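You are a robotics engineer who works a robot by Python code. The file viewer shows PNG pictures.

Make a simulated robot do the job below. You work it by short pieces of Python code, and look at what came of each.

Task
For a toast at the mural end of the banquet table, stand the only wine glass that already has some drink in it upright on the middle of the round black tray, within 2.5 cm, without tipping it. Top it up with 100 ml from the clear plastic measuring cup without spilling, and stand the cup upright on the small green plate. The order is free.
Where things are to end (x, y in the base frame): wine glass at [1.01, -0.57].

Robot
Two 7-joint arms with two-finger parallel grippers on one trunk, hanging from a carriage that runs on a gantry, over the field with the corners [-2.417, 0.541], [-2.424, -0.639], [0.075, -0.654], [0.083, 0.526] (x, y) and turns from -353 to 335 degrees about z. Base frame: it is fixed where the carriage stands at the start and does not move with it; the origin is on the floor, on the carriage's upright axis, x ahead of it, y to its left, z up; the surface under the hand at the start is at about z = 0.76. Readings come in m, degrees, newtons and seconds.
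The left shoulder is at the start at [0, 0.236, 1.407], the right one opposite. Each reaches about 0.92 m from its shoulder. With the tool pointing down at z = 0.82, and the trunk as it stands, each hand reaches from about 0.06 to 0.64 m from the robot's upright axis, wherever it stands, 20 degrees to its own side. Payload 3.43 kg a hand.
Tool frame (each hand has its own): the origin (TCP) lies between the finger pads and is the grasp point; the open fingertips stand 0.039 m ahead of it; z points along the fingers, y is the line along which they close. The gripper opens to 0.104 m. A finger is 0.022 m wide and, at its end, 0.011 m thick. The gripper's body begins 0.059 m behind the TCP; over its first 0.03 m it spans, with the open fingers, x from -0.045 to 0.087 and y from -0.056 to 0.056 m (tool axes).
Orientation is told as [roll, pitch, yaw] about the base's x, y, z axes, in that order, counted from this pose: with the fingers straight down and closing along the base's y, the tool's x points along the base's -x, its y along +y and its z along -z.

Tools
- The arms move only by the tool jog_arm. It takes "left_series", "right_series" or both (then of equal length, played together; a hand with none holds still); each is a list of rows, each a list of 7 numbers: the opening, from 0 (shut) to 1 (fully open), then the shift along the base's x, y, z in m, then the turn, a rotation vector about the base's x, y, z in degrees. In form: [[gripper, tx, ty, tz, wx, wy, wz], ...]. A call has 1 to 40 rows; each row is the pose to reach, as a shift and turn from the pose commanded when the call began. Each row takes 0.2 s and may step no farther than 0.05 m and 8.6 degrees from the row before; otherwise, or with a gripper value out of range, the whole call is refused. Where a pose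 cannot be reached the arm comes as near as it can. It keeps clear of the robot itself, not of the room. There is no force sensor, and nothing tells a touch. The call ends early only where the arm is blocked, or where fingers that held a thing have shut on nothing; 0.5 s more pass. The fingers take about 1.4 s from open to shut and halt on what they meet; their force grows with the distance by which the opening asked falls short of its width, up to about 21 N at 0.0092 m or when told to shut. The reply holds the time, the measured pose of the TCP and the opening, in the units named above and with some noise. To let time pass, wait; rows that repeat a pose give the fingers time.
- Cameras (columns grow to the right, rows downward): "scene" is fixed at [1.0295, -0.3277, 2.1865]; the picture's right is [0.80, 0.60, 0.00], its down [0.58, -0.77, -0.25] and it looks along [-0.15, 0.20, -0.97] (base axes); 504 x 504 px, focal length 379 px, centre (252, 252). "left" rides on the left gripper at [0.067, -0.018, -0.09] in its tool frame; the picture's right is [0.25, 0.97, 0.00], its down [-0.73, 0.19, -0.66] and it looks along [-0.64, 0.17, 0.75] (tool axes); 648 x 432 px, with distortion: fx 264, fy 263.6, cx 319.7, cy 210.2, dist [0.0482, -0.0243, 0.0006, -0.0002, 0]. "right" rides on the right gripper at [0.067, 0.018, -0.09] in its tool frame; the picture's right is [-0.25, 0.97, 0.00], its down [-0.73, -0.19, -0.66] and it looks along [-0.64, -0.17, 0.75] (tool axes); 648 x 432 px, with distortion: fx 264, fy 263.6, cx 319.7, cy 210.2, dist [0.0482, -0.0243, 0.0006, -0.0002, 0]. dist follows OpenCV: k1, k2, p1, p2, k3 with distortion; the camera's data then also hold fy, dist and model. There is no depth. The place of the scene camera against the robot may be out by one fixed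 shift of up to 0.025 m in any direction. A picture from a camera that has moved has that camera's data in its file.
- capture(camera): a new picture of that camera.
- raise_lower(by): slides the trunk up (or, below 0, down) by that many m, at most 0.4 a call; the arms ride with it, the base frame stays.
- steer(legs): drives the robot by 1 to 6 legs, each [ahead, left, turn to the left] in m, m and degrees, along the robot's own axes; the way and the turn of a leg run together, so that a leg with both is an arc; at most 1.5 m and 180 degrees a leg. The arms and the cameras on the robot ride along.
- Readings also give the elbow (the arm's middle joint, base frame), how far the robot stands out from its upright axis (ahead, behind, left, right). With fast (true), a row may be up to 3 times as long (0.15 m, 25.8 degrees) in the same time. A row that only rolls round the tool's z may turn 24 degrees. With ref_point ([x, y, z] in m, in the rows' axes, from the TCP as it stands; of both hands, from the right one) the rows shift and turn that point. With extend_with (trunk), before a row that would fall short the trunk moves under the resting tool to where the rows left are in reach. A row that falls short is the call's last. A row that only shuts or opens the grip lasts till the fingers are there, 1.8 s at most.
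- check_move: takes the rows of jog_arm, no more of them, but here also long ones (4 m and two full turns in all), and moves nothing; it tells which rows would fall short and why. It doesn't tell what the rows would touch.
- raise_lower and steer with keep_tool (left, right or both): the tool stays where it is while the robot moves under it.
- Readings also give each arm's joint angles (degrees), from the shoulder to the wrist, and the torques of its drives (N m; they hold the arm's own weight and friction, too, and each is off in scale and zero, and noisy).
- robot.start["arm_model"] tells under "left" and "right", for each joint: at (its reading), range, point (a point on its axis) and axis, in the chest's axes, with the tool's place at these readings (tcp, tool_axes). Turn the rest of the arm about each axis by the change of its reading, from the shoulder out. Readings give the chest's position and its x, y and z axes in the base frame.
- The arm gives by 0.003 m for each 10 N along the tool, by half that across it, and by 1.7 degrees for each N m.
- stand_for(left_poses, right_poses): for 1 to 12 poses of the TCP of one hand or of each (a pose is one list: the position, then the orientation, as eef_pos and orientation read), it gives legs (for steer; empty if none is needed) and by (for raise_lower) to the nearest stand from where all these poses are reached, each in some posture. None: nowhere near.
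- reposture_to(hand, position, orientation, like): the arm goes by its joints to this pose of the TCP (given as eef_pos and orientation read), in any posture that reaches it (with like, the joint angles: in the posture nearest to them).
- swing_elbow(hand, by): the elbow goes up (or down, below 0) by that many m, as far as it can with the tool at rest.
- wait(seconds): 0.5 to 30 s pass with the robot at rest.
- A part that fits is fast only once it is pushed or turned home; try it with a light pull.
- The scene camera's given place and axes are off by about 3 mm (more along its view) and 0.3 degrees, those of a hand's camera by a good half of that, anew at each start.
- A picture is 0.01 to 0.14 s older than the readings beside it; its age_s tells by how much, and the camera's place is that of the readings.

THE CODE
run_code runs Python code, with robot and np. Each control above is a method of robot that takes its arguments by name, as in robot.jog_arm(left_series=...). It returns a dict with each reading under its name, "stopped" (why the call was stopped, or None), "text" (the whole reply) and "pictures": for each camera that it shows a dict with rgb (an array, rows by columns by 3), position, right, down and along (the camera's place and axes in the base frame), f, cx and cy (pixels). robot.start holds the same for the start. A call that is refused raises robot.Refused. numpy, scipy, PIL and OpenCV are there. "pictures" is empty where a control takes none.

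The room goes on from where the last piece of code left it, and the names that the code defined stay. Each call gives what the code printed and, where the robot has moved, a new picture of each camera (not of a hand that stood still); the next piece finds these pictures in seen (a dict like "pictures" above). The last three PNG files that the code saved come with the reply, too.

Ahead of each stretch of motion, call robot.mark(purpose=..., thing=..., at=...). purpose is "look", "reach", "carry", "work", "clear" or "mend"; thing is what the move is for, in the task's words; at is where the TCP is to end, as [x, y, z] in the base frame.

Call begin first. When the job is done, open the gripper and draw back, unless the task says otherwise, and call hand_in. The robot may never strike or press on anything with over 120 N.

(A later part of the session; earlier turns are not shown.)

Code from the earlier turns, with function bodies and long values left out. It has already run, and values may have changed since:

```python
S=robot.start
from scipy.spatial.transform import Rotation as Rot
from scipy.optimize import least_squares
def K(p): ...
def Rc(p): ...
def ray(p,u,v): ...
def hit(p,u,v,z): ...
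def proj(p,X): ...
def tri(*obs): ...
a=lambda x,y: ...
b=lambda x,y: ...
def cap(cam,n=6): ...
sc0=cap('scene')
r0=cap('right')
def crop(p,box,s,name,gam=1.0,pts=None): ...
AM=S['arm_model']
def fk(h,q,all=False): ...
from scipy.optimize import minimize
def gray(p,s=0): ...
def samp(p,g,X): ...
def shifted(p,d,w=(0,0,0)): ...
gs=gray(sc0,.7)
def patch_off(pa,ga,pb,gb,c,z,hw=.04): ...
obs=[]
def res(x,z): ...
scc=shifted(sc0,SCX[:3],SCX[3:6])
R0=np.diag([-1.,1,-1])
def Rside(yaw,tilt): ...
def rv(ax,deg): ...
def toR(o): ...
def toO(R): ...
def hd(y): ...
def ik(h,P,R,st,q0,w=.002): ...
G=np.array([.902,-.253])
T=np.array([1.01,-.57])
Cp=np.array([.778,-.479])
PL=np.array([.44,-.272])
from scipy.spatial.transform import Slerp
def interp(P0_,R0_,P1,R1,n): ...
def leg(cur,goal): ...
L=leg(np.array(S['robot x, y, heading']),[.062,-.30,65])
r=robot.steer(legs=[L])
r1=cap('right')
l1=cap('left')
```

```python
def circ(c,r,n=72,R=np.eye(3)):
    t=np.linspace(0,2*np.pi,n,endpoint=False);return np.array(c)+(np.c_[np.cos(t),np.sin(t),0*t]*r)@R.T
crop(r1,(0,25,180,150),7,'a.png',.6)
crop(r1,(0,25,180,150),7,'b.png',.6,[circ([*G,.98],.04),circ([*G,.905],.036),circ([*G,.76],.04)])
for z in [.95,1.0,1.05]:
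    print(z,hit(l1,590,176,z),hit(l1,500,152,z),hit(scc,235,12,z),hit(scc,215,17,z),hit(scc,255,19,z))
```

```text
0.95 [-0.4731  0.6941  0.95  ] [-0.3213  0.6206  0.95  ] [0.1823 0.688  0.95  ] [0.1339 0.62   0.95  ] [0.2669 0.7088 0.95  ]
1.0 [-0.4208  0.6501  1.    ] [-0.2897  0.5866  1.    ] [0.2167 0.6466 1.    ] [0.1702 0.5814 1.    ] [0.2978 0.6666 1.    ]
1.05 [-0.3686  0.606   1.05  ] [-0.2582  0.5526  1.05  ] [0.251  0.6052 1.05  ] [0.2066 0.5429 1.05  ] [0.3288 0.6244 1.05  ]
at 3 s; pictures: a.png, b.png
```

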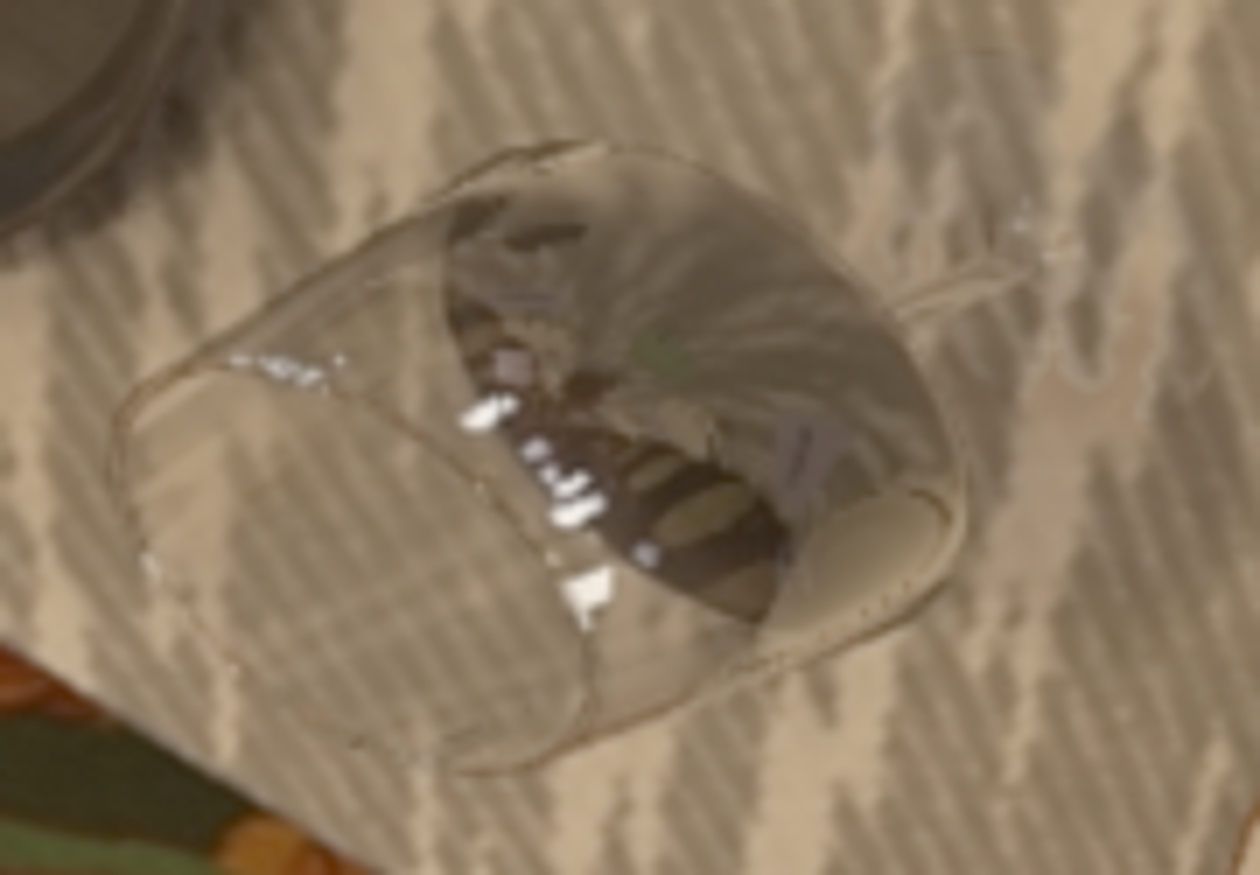

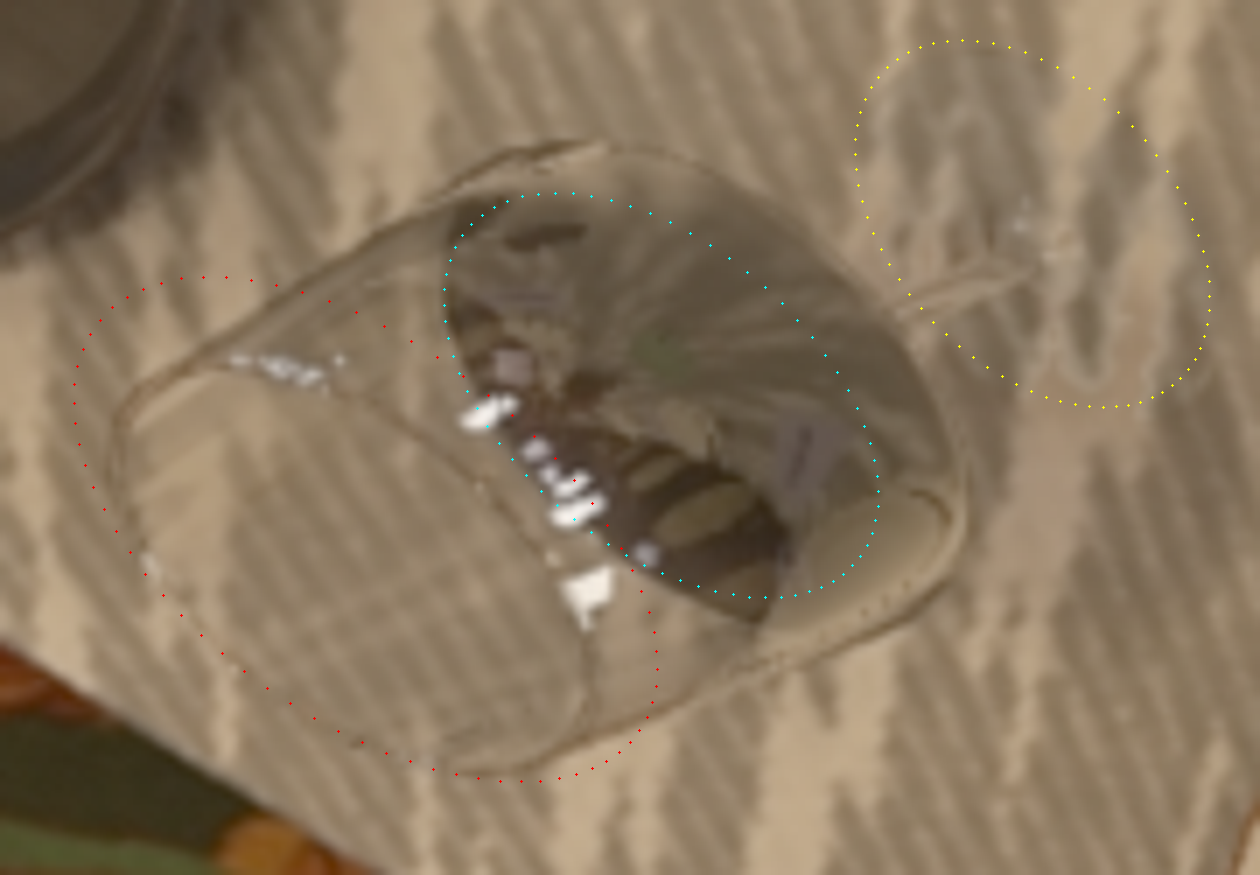

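```python
def px(box,s,pts): return [(box[0]+x/s-.5,box[1]+y/s-.5) for x,y in pts]
rim1=px((0,25),7,[(118,425),(120,490),(150,570),(233,668),(355,742),(470,772),(560,745),(590,660),(550,560),(480,485),(400,420),(300,372),(190,362)])
foot=hit(r1,*px((0,25),7,[(1025,262)])[0],.768);print(foot, tri((r1,*px((0,25),7,[(1025,262)])[0]),(r0,435,214.5)))
def fitc(obs,x0,fix=None):
    def f(x):
        o=[np.linalg.norm(hit(p,u,v,x[2])[:2]-x[:2])-x[3] for p,pts in obs for u,v in pts]
        return np.r_[o,fix(x) if fix else []]
    r=least_squares(f,x0);return r.x,np.std(r.fun)
for z in [.975,.985,.995]: print(fitc([(r1,rim1)],[*G,z,.033],lambda x:[10*(x[2]-z)]))
r=robot.raise_lower(by=-.07);print(r['text'])
CP=np.array(r['right_eef_pos']);CR=toR(r['right_orientation'])
def rows(path,g):
    gs=g if hasattr(g,'__len__') else [g]*len(path)
    return [[float(gi),*map(float,P-CP),*map(float,np.degrees(Rot.from_matrix(R@CR.T).as_rotvec()))] for (P,R),gi in zip(path,gs)]
def steps(path):
    Ps=[CP]+[p for p,_ in path];Rs=[CR]+[q for _,q in path]
    return max(np.linalg.norm(np.diff(Ps,axis=0),axis=1)),max(np.degrees(Rot.from_matrix(Rs[i+1]@Rs[i].T).magnitude()) for i in range(len(path)))
def ease(n): t=np.linspace(0,1,n+1)[1:];return .5-.5*np.cos(np.pi*t)
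def bez(ctrl,t):
    c=np.array(ctrl,float)
    while len(c)>1: c=c[:-1]*(1-t)+c[1:]*t
    return c[0]
def curve(ctrl,R1,n,Ra=None,Pa=None):
    s=Slerp([0,1],Rot.from_matrix([CR if Ra is None else Ra,R1]));return [(bez([CP if Pa is None else Pa]+list(ctrl),t),s(min(t,1)).as_matrix()) for t in ease(n)]
G=np.array([.902,-.251])
pre=np.r_[G,.935]-.14*hd(-35)
path=curve([pre-.06*hd(-35)+[0,0,.03],pre],Rside(-35,8),24)
print(steps(path));print(robot.check_move(right_series=rows(path,1))['text'])
```

```text
[ 0.9055 -0.25    0.768 ] (array([ 0.9058, -0.25  ,  0.7669]), [np.float64(0.00036145236605603044), np.float64(0.0003614523660562598)])
(array([ 0.9145, -0.2547,  0.975 ,  0.0337]), np.float64(0.0003569210140137651))
(array([ 0.9046, -0.2511,  0.985 ,  0.0326]), np.float64(0.000345488566415697))
(array([ 0.8946, -0.2475,  0.995 ,  0.0315]), np.float64(0.00033405611881748363))
time: 4.7
left_eef_pos: [-0.0787, 0.439, 1.1559]
left_orientation: [0.0, -0.1, 64.5]
left_finger_gap: 0.1039
left_joint angles: [18.7, 51.2, 21.5, 45.6, 104.8, 165.0, 86.1]
left_joint torques: [-0.98, 24.23, 16.84, 9.87, 0.03, -0.18, 0.08]
left_elbow: [-0.117, 0.0938, 1.2268]
right_eef_pos: [0.6478, -0.0907, 1.1294]
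right_orientation: [0.0, -0.1, 64.5]
right_finger_gap: 0.1043
right_joint angles: [25.0, -9.7, 93.5, 34.3, 105.8, 163.9, 80.8]
right_joint torques: [1.88, 14.0, 16.01, 7.07, -0.07, -0.31, 0.19]
right_elbow: [0.3781, -0.3111, 1.1975]
trunk travel left (down, up): [-0.351, 0.289]
robot x, y, heading: [0.0595, -0.302, 64.6]
stands out: [0.658, 0.101, 0.507, 0.508]
chest position: [0.0589, -0.299, 1.3392]
chest axes: [[0.43, 0.9028, 0.0], [-0.9028, 0.43, 0.0], [0.0, 0.0, 1.0]]
(np.float64(0.01823859041263983), np.float64(7.160617666437666))
every row is in reach
at 5 s; pictures: scene, right, left
```

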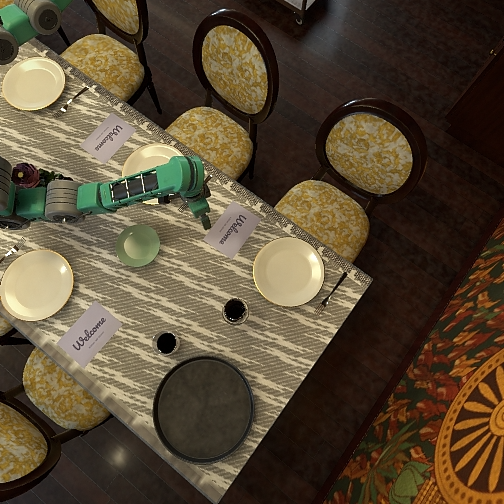

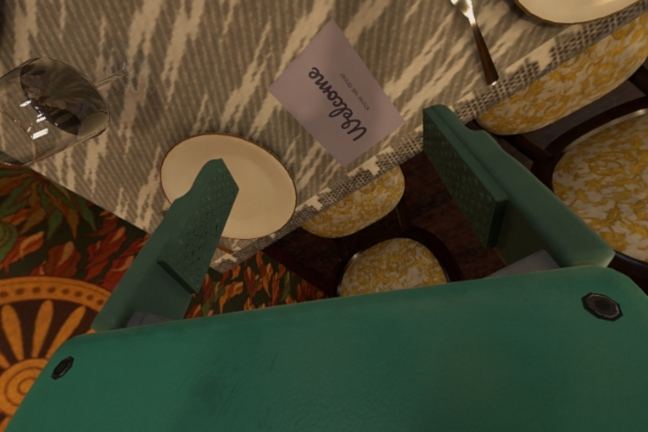

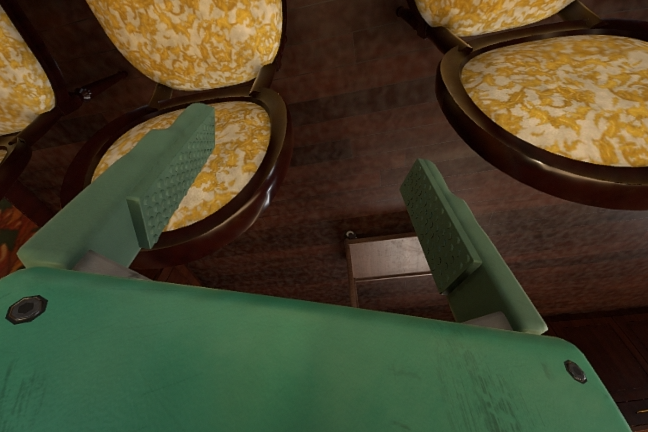

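```python
r2=cap('right')
G=np.array([.905,-.2505])
pre=np.r_[G,.93]-.125*hd(-35)
path=curve([pre-.06*hd(-35)+[0,0,.03],pre],Rside(-35,8),22)
def go(path,g,show=True):
    global CP,CR,last
    rr=robot.jog_arm(right_series=rows(path,g));last=rr
    P,R=path[-1]
    eP=np.array(rr['right_eef_pos'])-P;eR=np.degrees(Rot.from_matrix(toR(rr['right_orientation'])@R.T).as_rotvec())
    print('stopped',rr['stopped'],'t',rr['time'],'pos',rr['right_eef_pos'],'err',eP,eR.round(2),'gap',rr['right_finger_gap'],'\n q',rr['right_joint angles'],'tau',rr['right_joint torques'],'elbow',rr['right_elbow'],'chest',rr['chest position'])
    if rr['stopped']: print(rr['text'])
    CP,CR=np.array(P),R
    return rr
robot.mark(purpose='reach',thing='wine glass',at=[*G,.915])
go(path,1)
r3=cap('right')
crop(r3,(220,0,460,260),5,'a.png',.6,[circ([*G,.985],.033),circ([*G,.905],.043),circ([*G,.76],.038)])
```

```text
stopped None t 9.5 pos [0.8027, -0.1774, 0.9297] err [ 0.0001  0.0014 -0.0003] [-0.03  0.02 -0.2 ] gap 0.1043 
 q [20.5, -0.9, 53.6, 20.0, 67.0, 92.4, 78.5] tau [2.01, 16.2, 15.04, 6.73, -1.2, -0.43, 0.26] elbow [0.3771, -0.2969, 1.1095] chest [0.0597, -0.2989, 1.3377]
at 10 s; pictures: scene, right, a.png
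```

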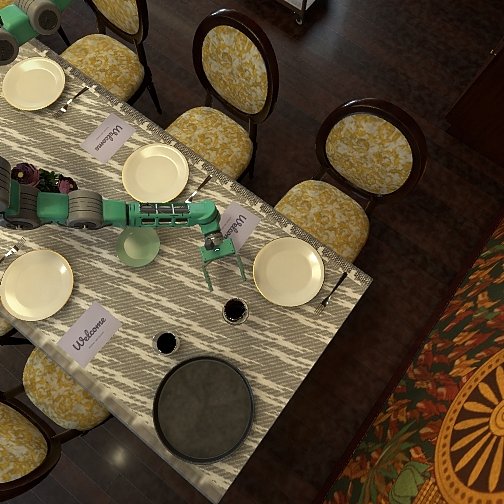

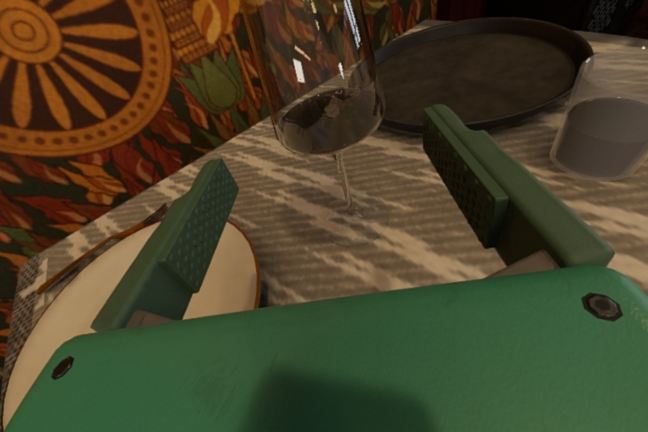

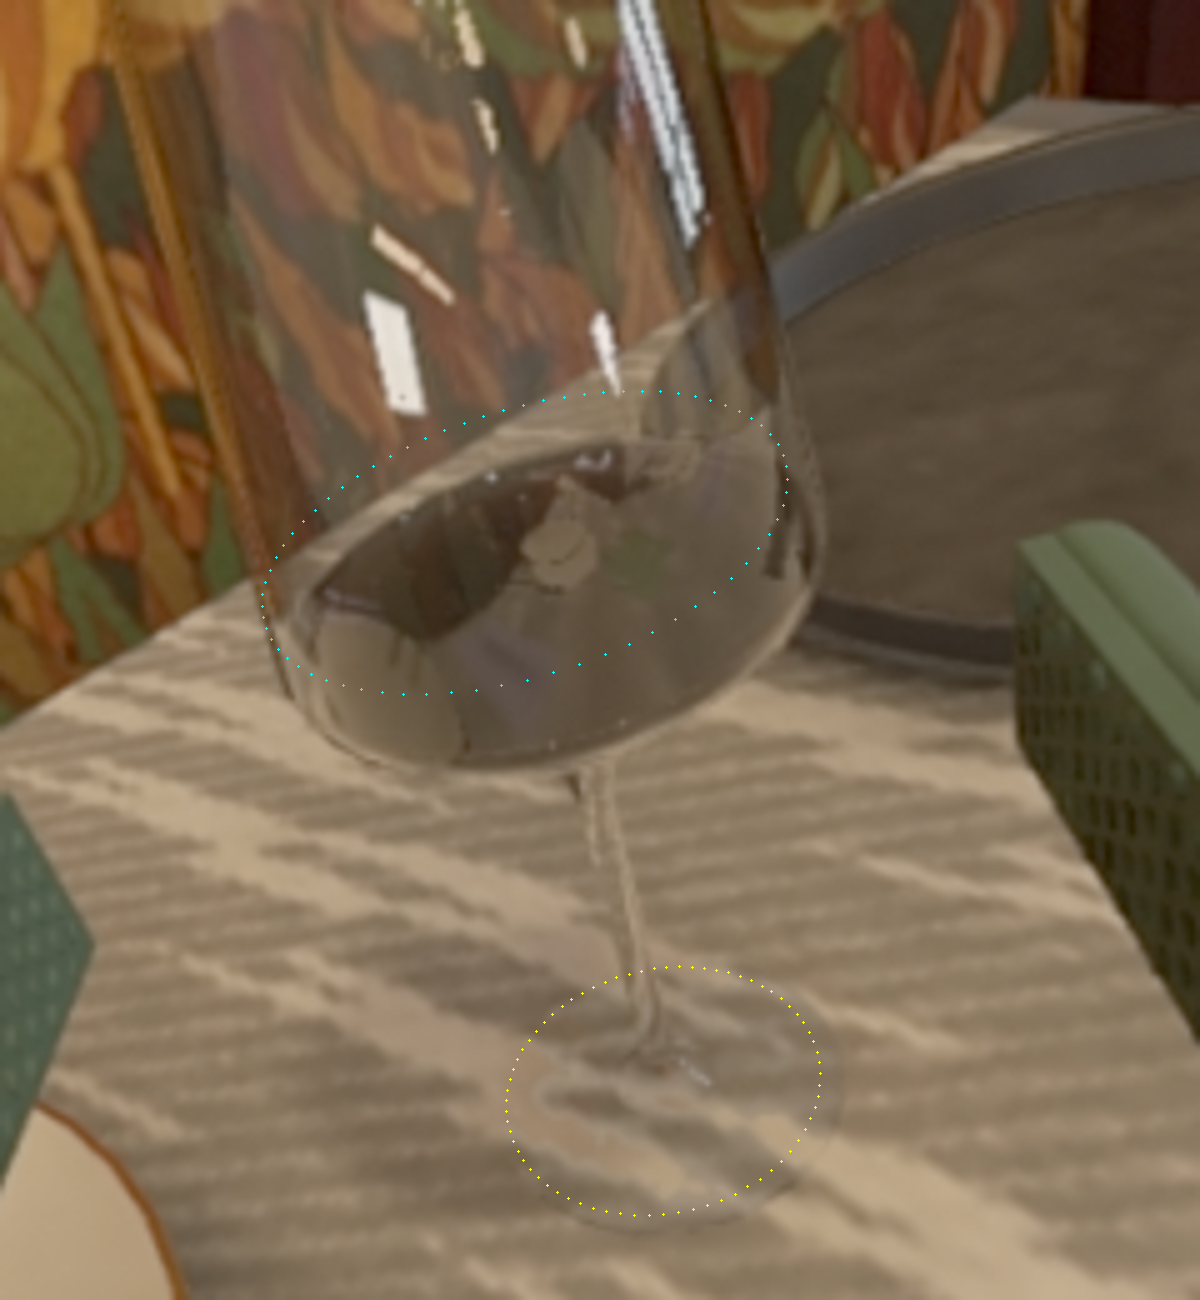

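```python
sil3=px((220,0),5,[(103,20),(140,160),(185,320),(230,480),(265,620),(285,690),(330,745),(400,773),(500,773),(620,755),(720,705),(800,625),(828,540),(815,450),(790,350),(752,200),(722,80)])
sil1=px((0,25),7,[(135,392),(230,330),(330,262),(430,200),(510,152),(590,141),(680,160),(780,215),(870,295),(940,400),(968,500),(950,570),(890,625),(800,662),(700,705),(600,745)])
def prof(x):
    zb,rb,zk,rk=x[2:6]
    zs=np.array([zk-.02,zk-.004,zk,zk+.005,.985]);rs=np.array([.004,rk-.003,rk,rk,rb]);z=np.linspace(zs[0],zs[-1],120);return z,np.interp(z,zs,rs)
def sd(p,pts,c,z,rr):
    out=[]
    for u,v in pts:
        o,d=ray(p,u,v);X=o+np.outer((z-o[2])/d[2],d);out.append(np.min(np.linalg.norm(X[:,:2]-c,axis=1)-rr))
    return out
f=lambda x:np.r_[sd(r3,sil3,x[:2],*prof(x)),sd(r1,sil1,x[:2],*prof(x))]
o=least_squares(f,[*G,.985,.033,.893,.045],diff_step=1e-4);print(o.x,o.fun*1000)
crop(r3,(360,0,648,190),5,'a.png',.55)
crop(r0,(260,205,395,300),10,'b.png',.5)
crop(sc0,(145,348,265,472),9,'c.png',.5)
```

```text
[ 0.9025 -0.2508 22.1577  0.0331  0.8937  0.0451] [-0.5205 -0.321  -0.5192 -0.6921 -0.2212  0.1747  0.3965  0.4465 -1.0391  1.0911  1.3795  1.3694  1.2879  1.6014  1.2505  0.7263  0.4015 -0.3875 -0.9829
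 -0.6263 -0.7794 -0.547  -0.947  -1.1007 -1.5216 -1.3653 -1.045  -0.1618 -0.2227  0.1468  0.4509  1.0888  1.1998]
at 10 s; pictures: a.png, b.png, c.png
```

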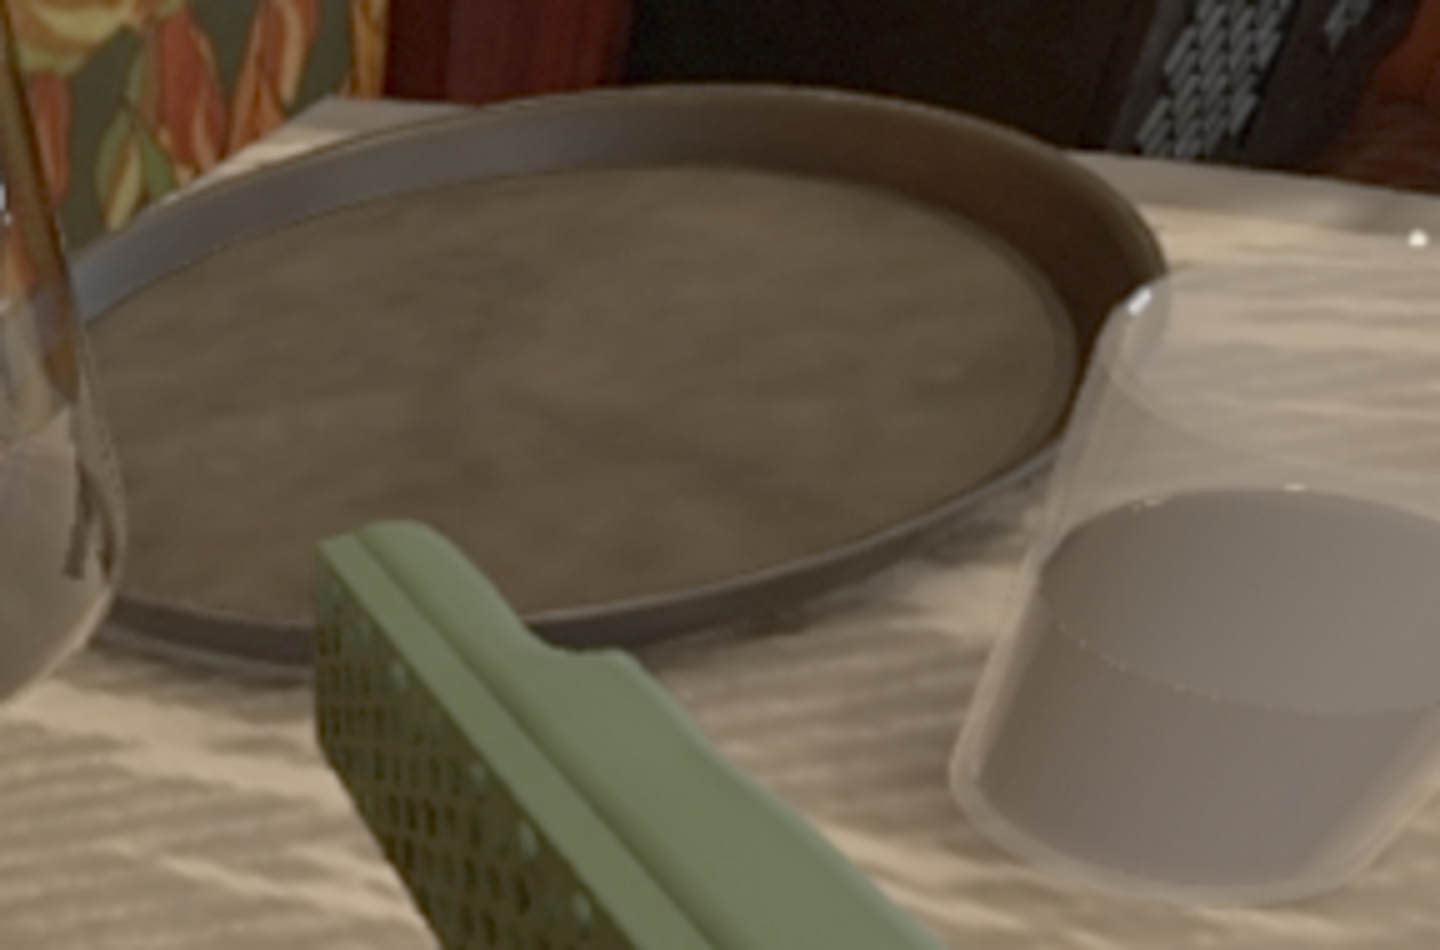

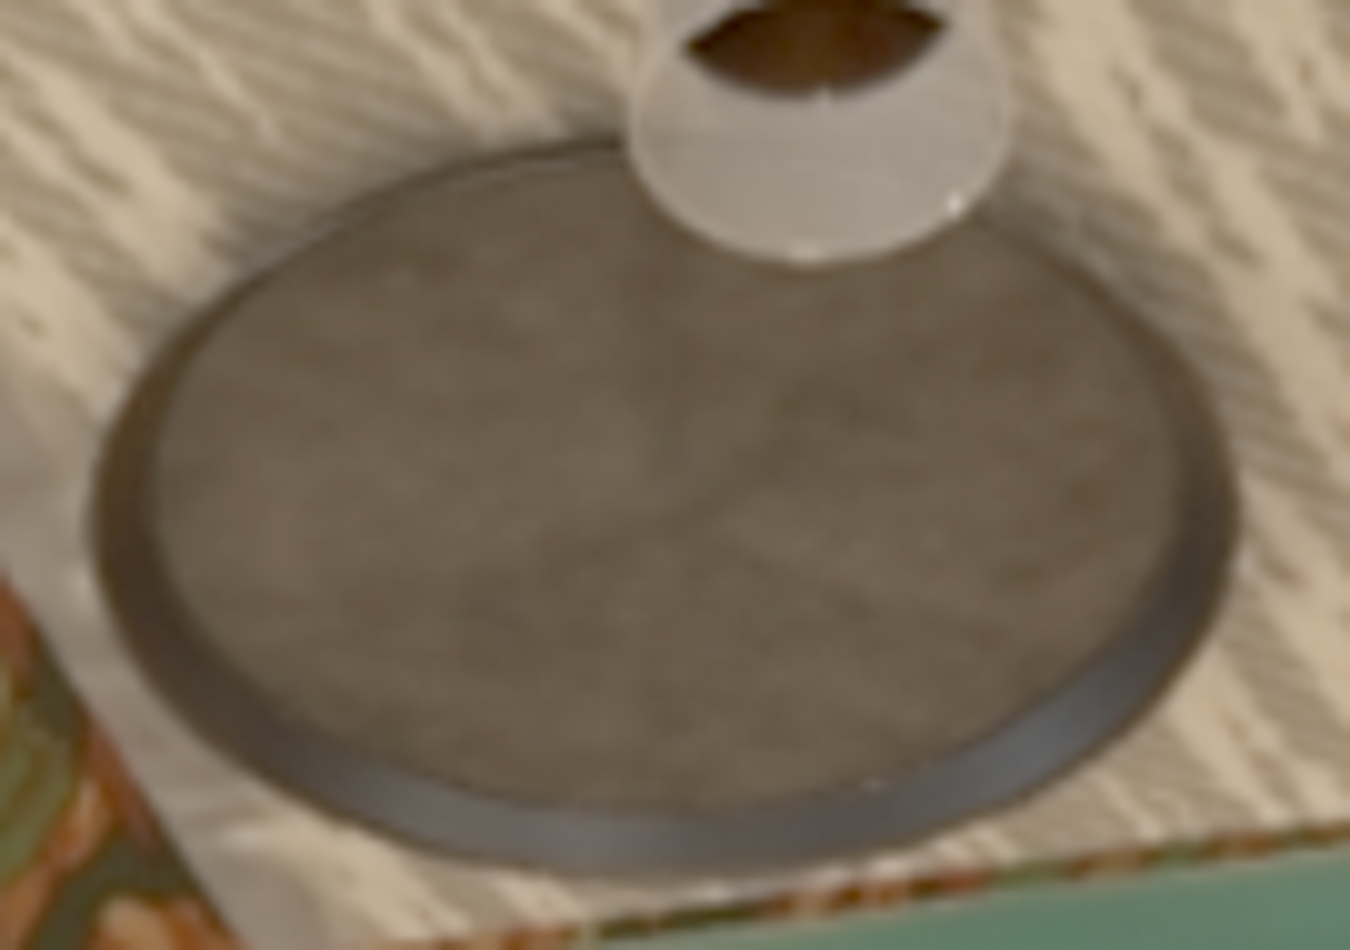

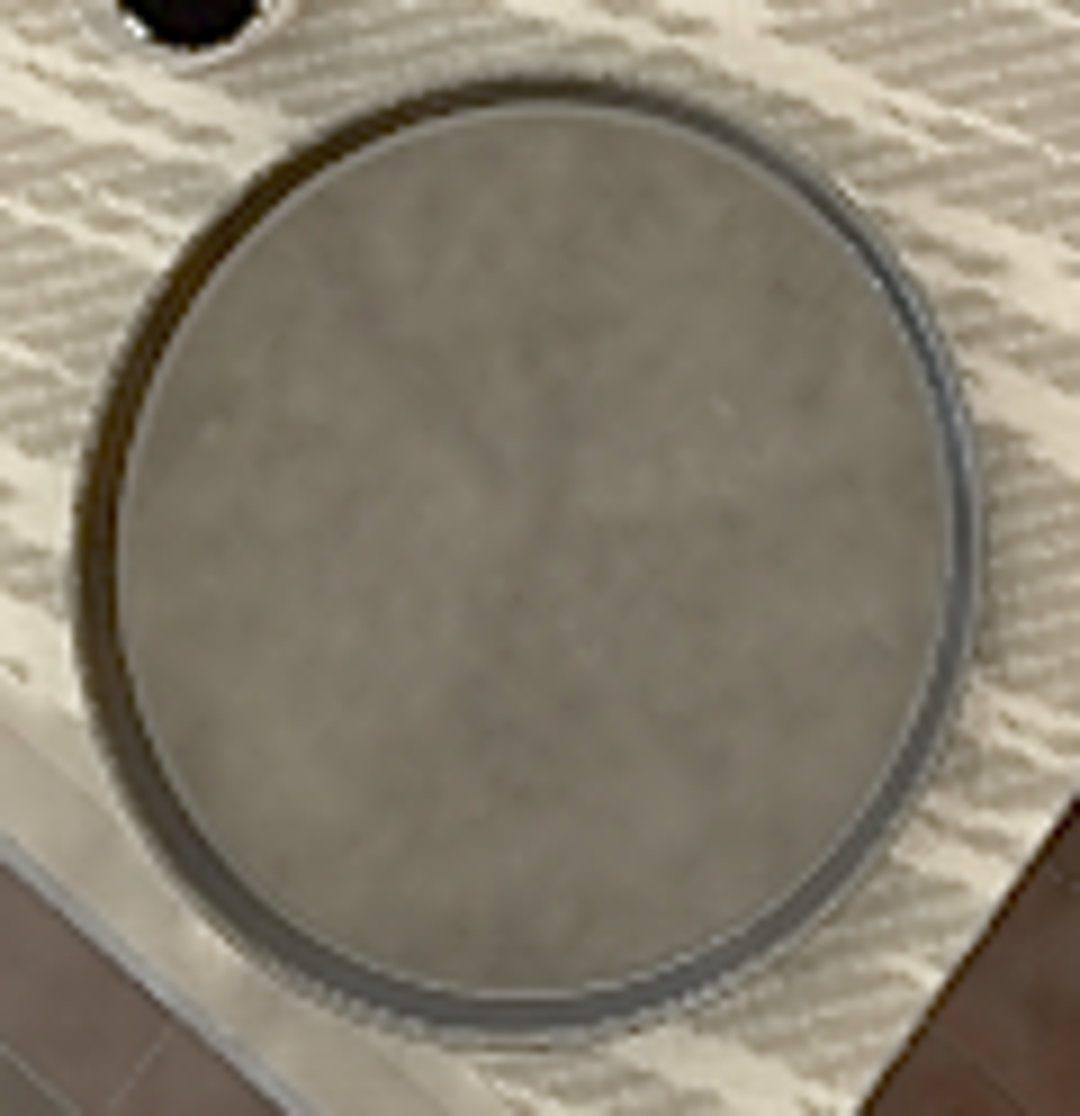

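```python
def corr(p,x):
    # mount error in the camera's own axes
    q=dict(p);R=Rc(p);U,_,Vt=np.linalg.svd(R);R=U@Vt
    q['position']=np.array(p['position'])+R@x[:3];R2=R@Rot.from_rotvec(np.radians(x[3:6])).as_matrix()
    q['right'],q['down'],q['along']=R2.T;return q
OB=[(r0,a_,b_) for a_,b_ in obs]
def addobs(p,uvs,s,hw=.035):
    g=gray(p,s)
    for uv in uvs:
        c=hit(p,*uv,.76);d,cc=patch_off(p,g,sc0,gs,c,.76,hw)
        print(uv,c,d,round(cc,2))
        if cc>.88: OB.append((p,uv,proj(sc0,c+[d[0],d[1],0])[0]))
addobs(r1,[(100,20),(190,40),(240,70),(280,25),(335,82),(400,45),(180,90)],1.2)
addobs(r2,[(60,25),(170,40),(240,70),(280,25),(335,95),(400,45),(170,100)],1.4)
addobs(r3,[(410,185),(430,240),(320,265),(270,190),(530,150),(610,215),(600,50)],1.6,.028)
def res(x):
    s=shifted(sc0,x[:3],x[3:6]);z=x[12]
    return np.r_[np.concatenate([(hit(s,*b_,z)-hit(corr(p,x[6:12]),*a_,z))[:2]/.001 for p,a_,b_ in OB]),x[:3]/.015,x[3:6]/.3,x[6:9]/.0015,x[9:12]/.17,(z-.76)/.005]
o=least_squares(res,np.r_[np.zeros(12),.76],loss='soft_l1');print(o.x,o.cost,len(OB));CAL=o.x
cc_=lambda p:corr(p,CAL[6:12]);scc=shifted(sc0,CAL[:3],CAL[3:6])
fl3=px((360,0),5,[(100,320),(200,265),(300,226),(450,187),(600,167),(750,166),(900,194),(1010,250),(1075,350)])
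fl0=px((260,205),10,[(157,500),(185,610),(270,710),(450,788),(650,810),(875,783),(1050,700),(1160,570),(1178,460)])
fls=px((145,348),9,[(540,100),(118,560),(953,540),(520,999),(245,240),(840,230),(240,872),(830,860)])
print('floor',fitc([(cc_(r3),fl3),(cc_(r0),fl0),(scc,fls)],[*T,.765,.16]))
print('floor',fitc([(r3,fl3),(r0,fl0),(scc,fls)],[*T,.765,.16]))
rm3=px((360,0),5,[(150,210),(400,125),(720,84),(950,108),(1100,185),(1165,270),(1000,482),(800,560),(600,608),(250,620),(130,598)])
print('rim',fitc([(cc_(r3),rm3),(cc_(r0),px((260,205),10,[(87,520),(200,735),(650,877),(1050,778),(1238,510),(1130,290),(500,160),(220,295)]))],[*T,.785,.17]))
f=lambda x:np.r_[sd(cc_(r3),sil3,x[:2],*prof(x)),sd(cc_(r1),sil1,x[:2],*prof(x))]
o=least_squares(f,[*G,.985,.033,.893,.045],diff_step=1e-4);print(o.x,o.fun*1000)
print('stem',tri((cc_(r3),*px((220,0),5,[(648,1030)])[0]),(cc_(r1),*px((0,25),7,[(1015,268)])[0])))
```

```text
(100, 20) [ 0.908  -0.3286  0.76  ] [ 0.0028 -0.0094] 0.75
(190, 40) [ 0.8219 -0.2207  0.76  ] [-0.0135 -0.0119] 0.88
(240, 70) [ 0.7939 -0.1389  0.76  ] [ 0.0016 -0.007 ] 0.99
(280, 25) [ 0.6914 -0.1389  0.76  ] [ 0.0005 -0.0069] 0.99
(335, 82) [ 0.6754 -0.0139  0.76  ] [ 0.0006 -0.0057] 0.93
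(400, 45) [0.5561 0.0118 0.76  ] [-0.0007 -0.0053] 0.97
(180, 90) [ 0.9072 -0.1888  0.76  ] [0.0307 0.0025] 0.37
(60, 25) [ 0.9169 -0.3387  0.76  ] [ 0.004  -0.0096] 0.96
(170, 40) [ 0.8153 -0.2288  0.76  ] [-0.0058 -0.0104] 0.91
(240, 70) [ 0.7686 -0.1394  0.76  ] [ 0.0024 -0.0065] 0.99
(280, 25) [ 0.6796 -0.1395  0.76  ] [ 0.0011 -0.0064] 0.99
(335, 95) [ 0.6777 -0.0152  0.76  ] [ 0.0014 -0.005 ] 0.94
(400, 45) [ 0.5617 -0.0087  0.76  ] [ 0.0008 -0.004 ] 0.88
(170, 100) [ 0.8941 -0.1845  0.76  ] [-0.044 -0.023] 0.64
(410, 185) [ 0.8861 -0.3315  0.76  ] [ 0.0036 -0.0087] 0.85
(430, 240) [ 0.8195 -0.2834  0.76  ] [ 0.0005 -0.0088] 0.97
(320, 265) [ 0.8798 -0.1824  0.76  ] [0.0323 0.0058] 0.67
(270, 190) [ 1.0324 -0.2033  0.76  ] [ 0.0052 -0.0077] 0.96
(530, 150) [ 0.8194 -0.4563  0.76  ] [-0.0344 -0.02  ] 0.65
(610, 215) [ 0.7267 -0.4083  0.76  ] [-0.0045 -0.0116] 0.77
(600, 50) [ 0.8587 -0.7126  0.76  ] [-0.0122  0.0319] 0.92
[-0.012   0.0091 -0.0122 -0.0026 -0.2321  0.2097  0.001  -0.0002 -0.0032 -0.0475 -0.0312 -0.028   0.7645] 71.03946352971779 25
floor (array([ 1.0037, -0.5698,  0.7636,  0.1615]), np.float64(0.002979751673574594))
floor (array([ 1.0044, -0.5702,  0.762 ,  0.1612]), np.float64(0.002568666349527056))
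rim (array([ 1.002 , -0.5689,  0.7858,  0.1735]), np.float64(0.0016704163128814858))
[ 0.9028 -0.2525 -3.901   0.0337  0.8938  0.0456] [-0.2557 -0.1007 -0.2107 -0.4019  0.11    0.4741  0.5975  0.594  -0.9806  1.1361  1.4222  1.409   1.4131  1.7583  1.3961  0.8565  0.5389 -0.4311 -1.1188
 -0.7598 -0.9167 -0.6629 -1.0286 -1.1374 -1.5503 -1.4178 -1.1632 -0.3647 -0.516  -0.2068  0.0701  0.6847  0.774 ]
stem (array([ 0.8974, -0.2484,  0.7872]), [np.float64(0.00012874568541964163), np.float64(0.00012874568541955977)])
at 10 s; pictures: none, as the robot has not moved
```

```python
bad={(190,40),(170,40),(600,50)}
OB=[o_ for o_ in OB if o_[1] not in bad]
HH=[]
def local(pa,pb,c,hw=.02,sa=1.,sb=1.):
    ga,gb=gray(pa,sa),gray(pb,sb);xs=np.linspace(-hw,hw,30);X=np.array([[c[0]+i,c[1]+j,.76] for i in xs for j in xs])
    A=samp(pa,ga,X);f=lambda d:-np.corrcoef(A,samp(pb,gb,X+[d[0],d[1],0]))[0,1]
    r=minimize(f,[0,0],method='Nelder-Mead',options=dict(xatol=1e-5,initial_simplex=np.array([[0,0],[.001,0],[0,.001]])));return r.x,-r.fun
for nm,pa,pb,sa,sb in [('3-2',r3,r2,1.,.7),('3-0',r3,r0,1.5,.5),('2-0',r2,r0,1.,.5),('3-1',r3,r1,1.2,.6)]:
    for c in [(.82,-.29),(.86,-.31),(.88,-.35),(.84,-.25),(.95,-.33),(.73,-.38),(.78,-.30),(1.03,-.2),(.72,-.22),(.6,-.12),(.66,-.0),(.76,-.25),(.86,-.2)]:
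        d,c2=local(pa,pb,c,.02,sa,sb)
        if c2>.95 and np.linalg.norm(d)<.008:
            print(nm,c,d,round(c2,3));HH.append((pa,proj(pa,[*c,.76])[0],pb,proj(pb,[*(c+d),.76])[0]))
def res2(x):
    return np.r_[res(x),np.concatenate([(hit(corr(pa,x[6:12]),*ua,x[12])-hit(corr(pb,x[6:12]),*ub,x[12]))[:2]/.001 for pa,ua,pb,ub in HH])]
o=least_squares(res2,np.r_[np.zeros(12),.76],loss='soft_l1');print(o.x,o.cost,len(OB));CAL=o.x
scc=shifted(sc0,CAL[:3],CAL[3:6])
print('floor',fitc([(cc_(r3),fl3),(cc_(r0),fl0),(scc,fls)],[*T,.765,.16]))
for ob in [(cc_(r3),fl3),(cc_(r0),fl0),(scc,fls)]: print(fitc([ob],[*T,.765,.16],lambda x:[10*(x[2]-.766)]))
f=lambda x:np.r_[sd(cc_(r3),sil3,x[:2],*prof(x)),sd(cc_(r1),sil1,x[:2],*prof(x))]
o=least_squares(f,[*G,.985,.033,.893,.045],diff_step=1e-4);print(o.x)
print(r3['position'],np.array(last['right_eef_pos'])+toR(last['right_orientation'])@[.067,.018,-.09], CP+CR@[.067,.018,-.09])
for i in range(3):
    z=robot.capture(camera='right');print({k:v for k,v in z.items() if k!='pictures'},z['pictures']['right']['position'],z['pictures']['right']['along'])
```

```text
3-2 (0.86, -0.31) [0.0003 0.0008] 0.971
3-2 (0.84, -0.25) [0.0004 0.0007] 0.997
3-2 (1.03, -0.2) [-0.0003  0.0007] 0.989
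3-2 (0.86, -0.2) [0.0004 0.0007] 0.997
3-0 (0.82, -0.29) [ 0.0023 -0.0013] 0.996
3-0 (0.86, -0.31) [ 0.0022 -0.0016] 0.99
3-0 (0.84, -0.25) [ 0.0024 -0.0014] 0.995
2-0 (0.86, -0.31) [ 0.0021 -0.0023] 0.966
2-0 (0.84, -0.25) [ 0.0021 -0.0019] 0.998
2-0 (0.66, -0.0) [ 0.0022 -0.0002] 0.99
3-1 (0.84, -0.25) [0.001  0.0006] 0.995
3-1 (1.03, -0.2) [0.0009 0.0002] 0.976
3-1 (0.86, -0.2) [0.0011 0.0007] 0.997
[-0.0056  0.0051 -0.0116  0.1098 -0.1174  0.1917  0.0001 -0.0006 -0.0008  0.0229 -0.0392 -0.1287  0.7592] 8.946009868300038 23
floor (array([ 1.0055, -0.5712,  0.7631,  0.1605]), np.float64(0.002249194799536261))
(array([ 1.0012, -0.571 ,  0.766 ,  0.1561]), np.float64(0.0013281610935174837))
(array([ 1.0044, -0.5707,  0.766 ,  0.1577]), np.float64(0.0016456203125579975))
(array([ 1.0076, -0.5693,  0.766 ,  0.161 ]), np.float64(0.0005048896953367257))
[ 0.9034 -0.2518  5.871   0.0334  0.8939  0.0454]
[ 0.7283 -0.1469  1.0089] [ 0.7271 -0.1461  1.0086] [ 0.7269 -0.1478  1.0089]
{'stopped': None, 'text': 'taken', 'taken': ''} [ 0.7283 -0.1469  1.0089] [ 0.6327 -0.2447 -0.7347]
{'stopped': None, 'text': 'taken', 'taken': ''} [ 0.7283 -0.1469  1.0089] [ 0.6327 -0.2447 -0.7347]
{'stopped': None, 'text': 'taken', 'taken': ''} [ 0.7283 -0.1469  1.0089] [ 0.6327 -0.2447 -0.7347]
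at 10 s; pictures: none, as the robot has not moved
```

```python
def toolcam(p):
    q=dict(p);q['position']=np.array([.067,.018,-.09]);R=R0.T@Rc(r0)
    q['right'],q['down'],q['along']=R.T;return cc_(q)
def atpose(p,P,R):
    q=toolcam(p);q['position']=P+R@q['position']
    for k in ['right','down','along']: q[k]=R@q[k]
    return q
tc=toolcam(r3);print(Rc(tc).T)
def hity(p,u,v,y):
    o,r=ray(p,u,v);return o+r*(y-o[1])/r[1]
for uv,y in [((423,108),.052),((423,148),.052),((497,199),.052),((487,247),.052),((221,159),-.052),((238,188),-.052),((160,262),-.052),((194,292),-.052)]: print(uv,hity(tc,*uv,y))
c3=atpose(r3,CP,CR)
f=lambda x:np.r_[sd(c3,sil3,x[:2],*prof(np.r_[x[:2],0,x[2:]])),(x[2:]-[.0334,.894,.045])*3]
o=least_squares(f,[*G,.033,.893,.045],diff_step=1e-4);print(o.x,CR.T@(np.r_[o.x[:2],.9]-CP))
```

```text
[[-0.2517  0.9678  0.002 ]
 [-0.7302 -0.1886 -0.6567]
 [-0.6352 -0.1668  0.7542]]
(423, 108) [0.0135 0.052  0.0308]
(423, 148) [-0.0068  0.052   0.0307]
(497, 199) [ 0.014   0.052  -0.0354]
(487, 247) [-0.0051  0.052  -0.0358]
(221, 159) [ 0.0103 -0.052   0.0363]
(238, 188) [-0.0098 -0.052   0.0365]
(160, 262) [ 0.0114 -0.052  -0.0337]
(194, 292) [-0.0088 -0.052  -0.033 ]
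[ 0.9012 -0.2517  0.0334  0.8941  0.0453] [-0.0126  0.0031  0.1256]
at 10 s; pictures: none, as the robot has not moved
```

```python
crop(r3,(400,90,540,270),7,'a.png',.5);crop(r3,(130,145,270,310),7,'b.png',.5)
```

```text
at 10 s; pictures: a.png, b.png
```

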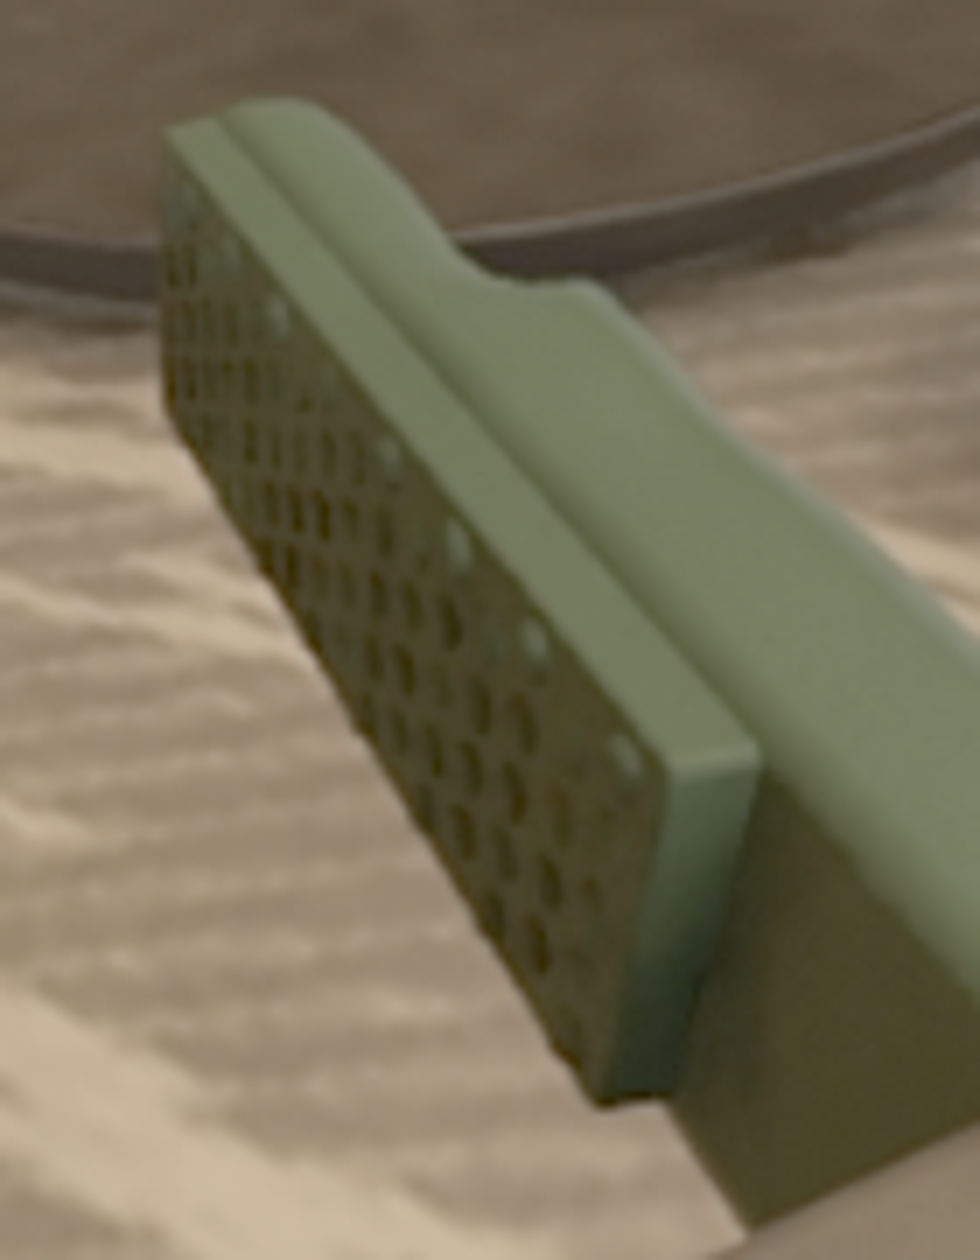

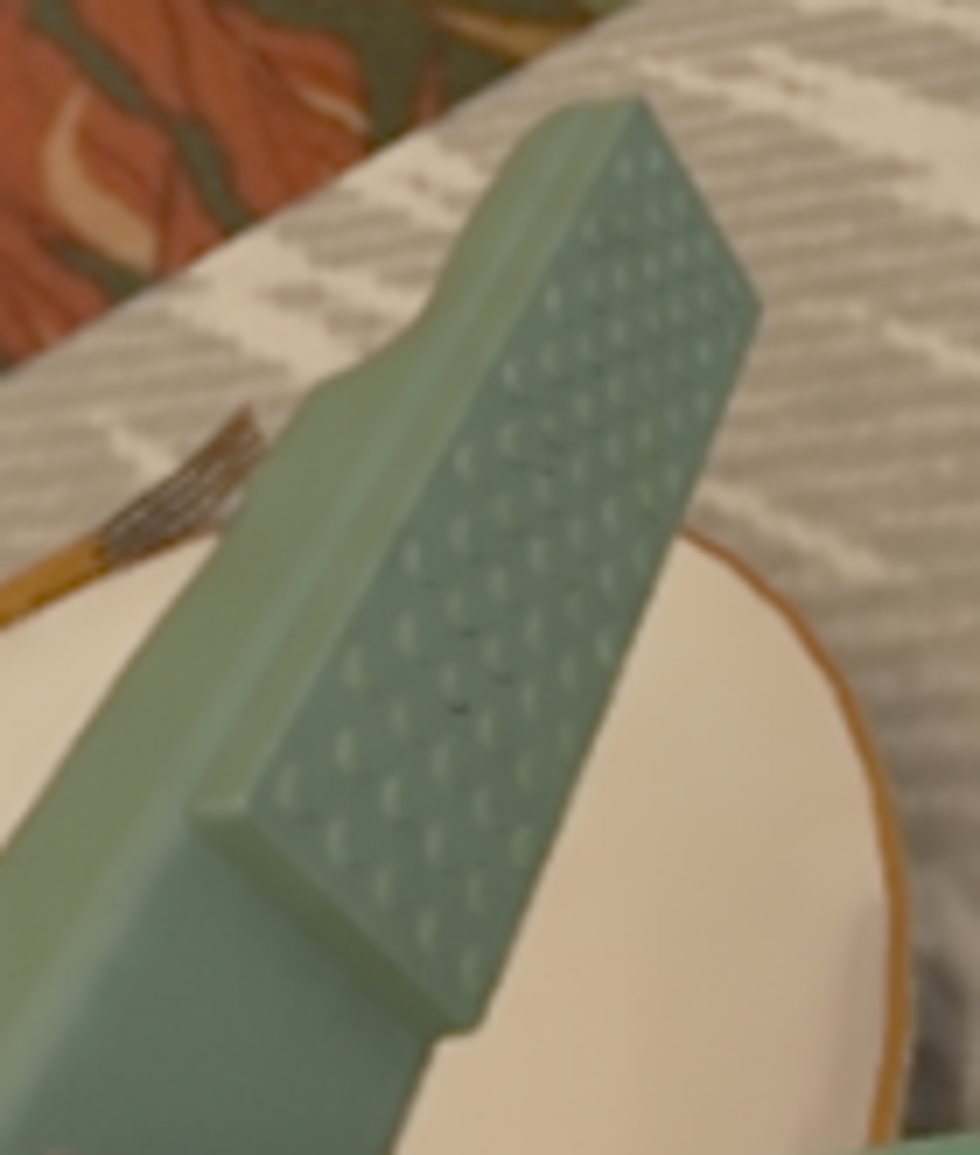

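```python
padR=px((400,90),7,[(163,130),(165,410),(664,770),(597,1110)]);padL=px((130,145),7,[(642,92),(765,305),(247,812),(473,1035)])
tc0=dict(r3);tc0['position']=np.array([.067,.018,-.09]);tc0['right'],tc0['down'],tc0['along']=(R0.T@Rc(r0)).T
def res3(x):
    c=corr(tc0,x[6:12]);c['position']=c['position']+x[17:20];w,z1,z0,h=x[13:17]
    X=np.array([[sx*w,sy*h,z] for sy in (1,-1) for z in (z1,z0) for sx in (1,-1)])
    return np.r_[res2(x[:13]),(proj(c,X)-np.array(padR+padL)).ravel()/.5,(h-.0525)/.0005,x[17:20]/.0003,(z1+z0)/.002]
o=least_squares(res3,np.r_[CAL,.0105,.035,-.035,.0525,0,0,0],loss='soft_l1');print(o.x,o.cost,o.fun[-21:].round(1));CAL=o.x
scc=shifted(sc0,CAL[:3],CAL[3:6])
def toolcam(p):
    c=corr(tc0,CAL[6:12]);c['position']=c['position']+CAL[17:20];c['rgb']=p['rgb'];return c
c3=atpose(r3,CP,CR)
f=lambda x:np.r_[sd(c3,sil3,x[:2],*prof(np.r_[x[:2],0,x[2:]])),(x[2:]-[.0334,.894,.045])*3]
o=least_squares(f,[*G,.033,.893,.045],diff_step=1e-4);print(o.x,CR.T@(np.r_[o.x[:2],.9]-CP))
G=o.x[:2]+.001*hd(-35)[:2]
gp=np.r_[G,.899]-.004*hd(-35)
robot.mark(purpose='reach',thing='wine glass',at=gp.tolist())
path=curve([gp-.09*hd(-35),gp],CR,11);print(steps(path));go(path,1)
r4=cap('right',3)
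crop(atpose(r4,CP,CR),(130,0,540,330),3,'a.png',.6,[circ([*G,.894],.045),circ([*G,.76],.041),np.array([[*G,z] for z in np.linspace(.76,.88,20)])])
```

```text
[-0.0046  0.0051 -0.0102  0.1077 -0.1342  0.2079 -0.0007 -0.0003 -0.0001  0.0445  0.0051 -0.1242  0.758   0.0104  0.0364 -0.0323  0.0524 -0.0001 -0.0001
 -0.0001] 15.421161816658419 [-0.2  1.  -0.9 -0.9  1.7  0.6 -0.4  0.1  0.1  0.6 -0.   0.4 -1.4 -1.6  0.7 -0.3 -0.2 -0.2 -0.5 -0.3  2.1]
[ 0.9014 -0.2508  0.0334  0.8941  0.0452] [-0.0127  0.0023  0.1252]
(np.float64(0.018841617886667616), np.float64(0.0))
stopped None t 12.2 pos [0.9008, -0.2492, 0.9001] err [ 0.0019 -0.0001  0.0011] [-0.    0.12  0.2 ] gap 0.1043 
 q [33.5, 16.5, 35.7, 15.1, 66.7, 76.4, 89.9] tau [0.97, 18.37, 15.32, 7.13, -1.1, -0.21, 0.17] elbow [0.4382, -0.2996, 1.1095] chest [0.0588, -0.2999, 1.3348]
at 12 s; pictures: scene, right, a.png
```

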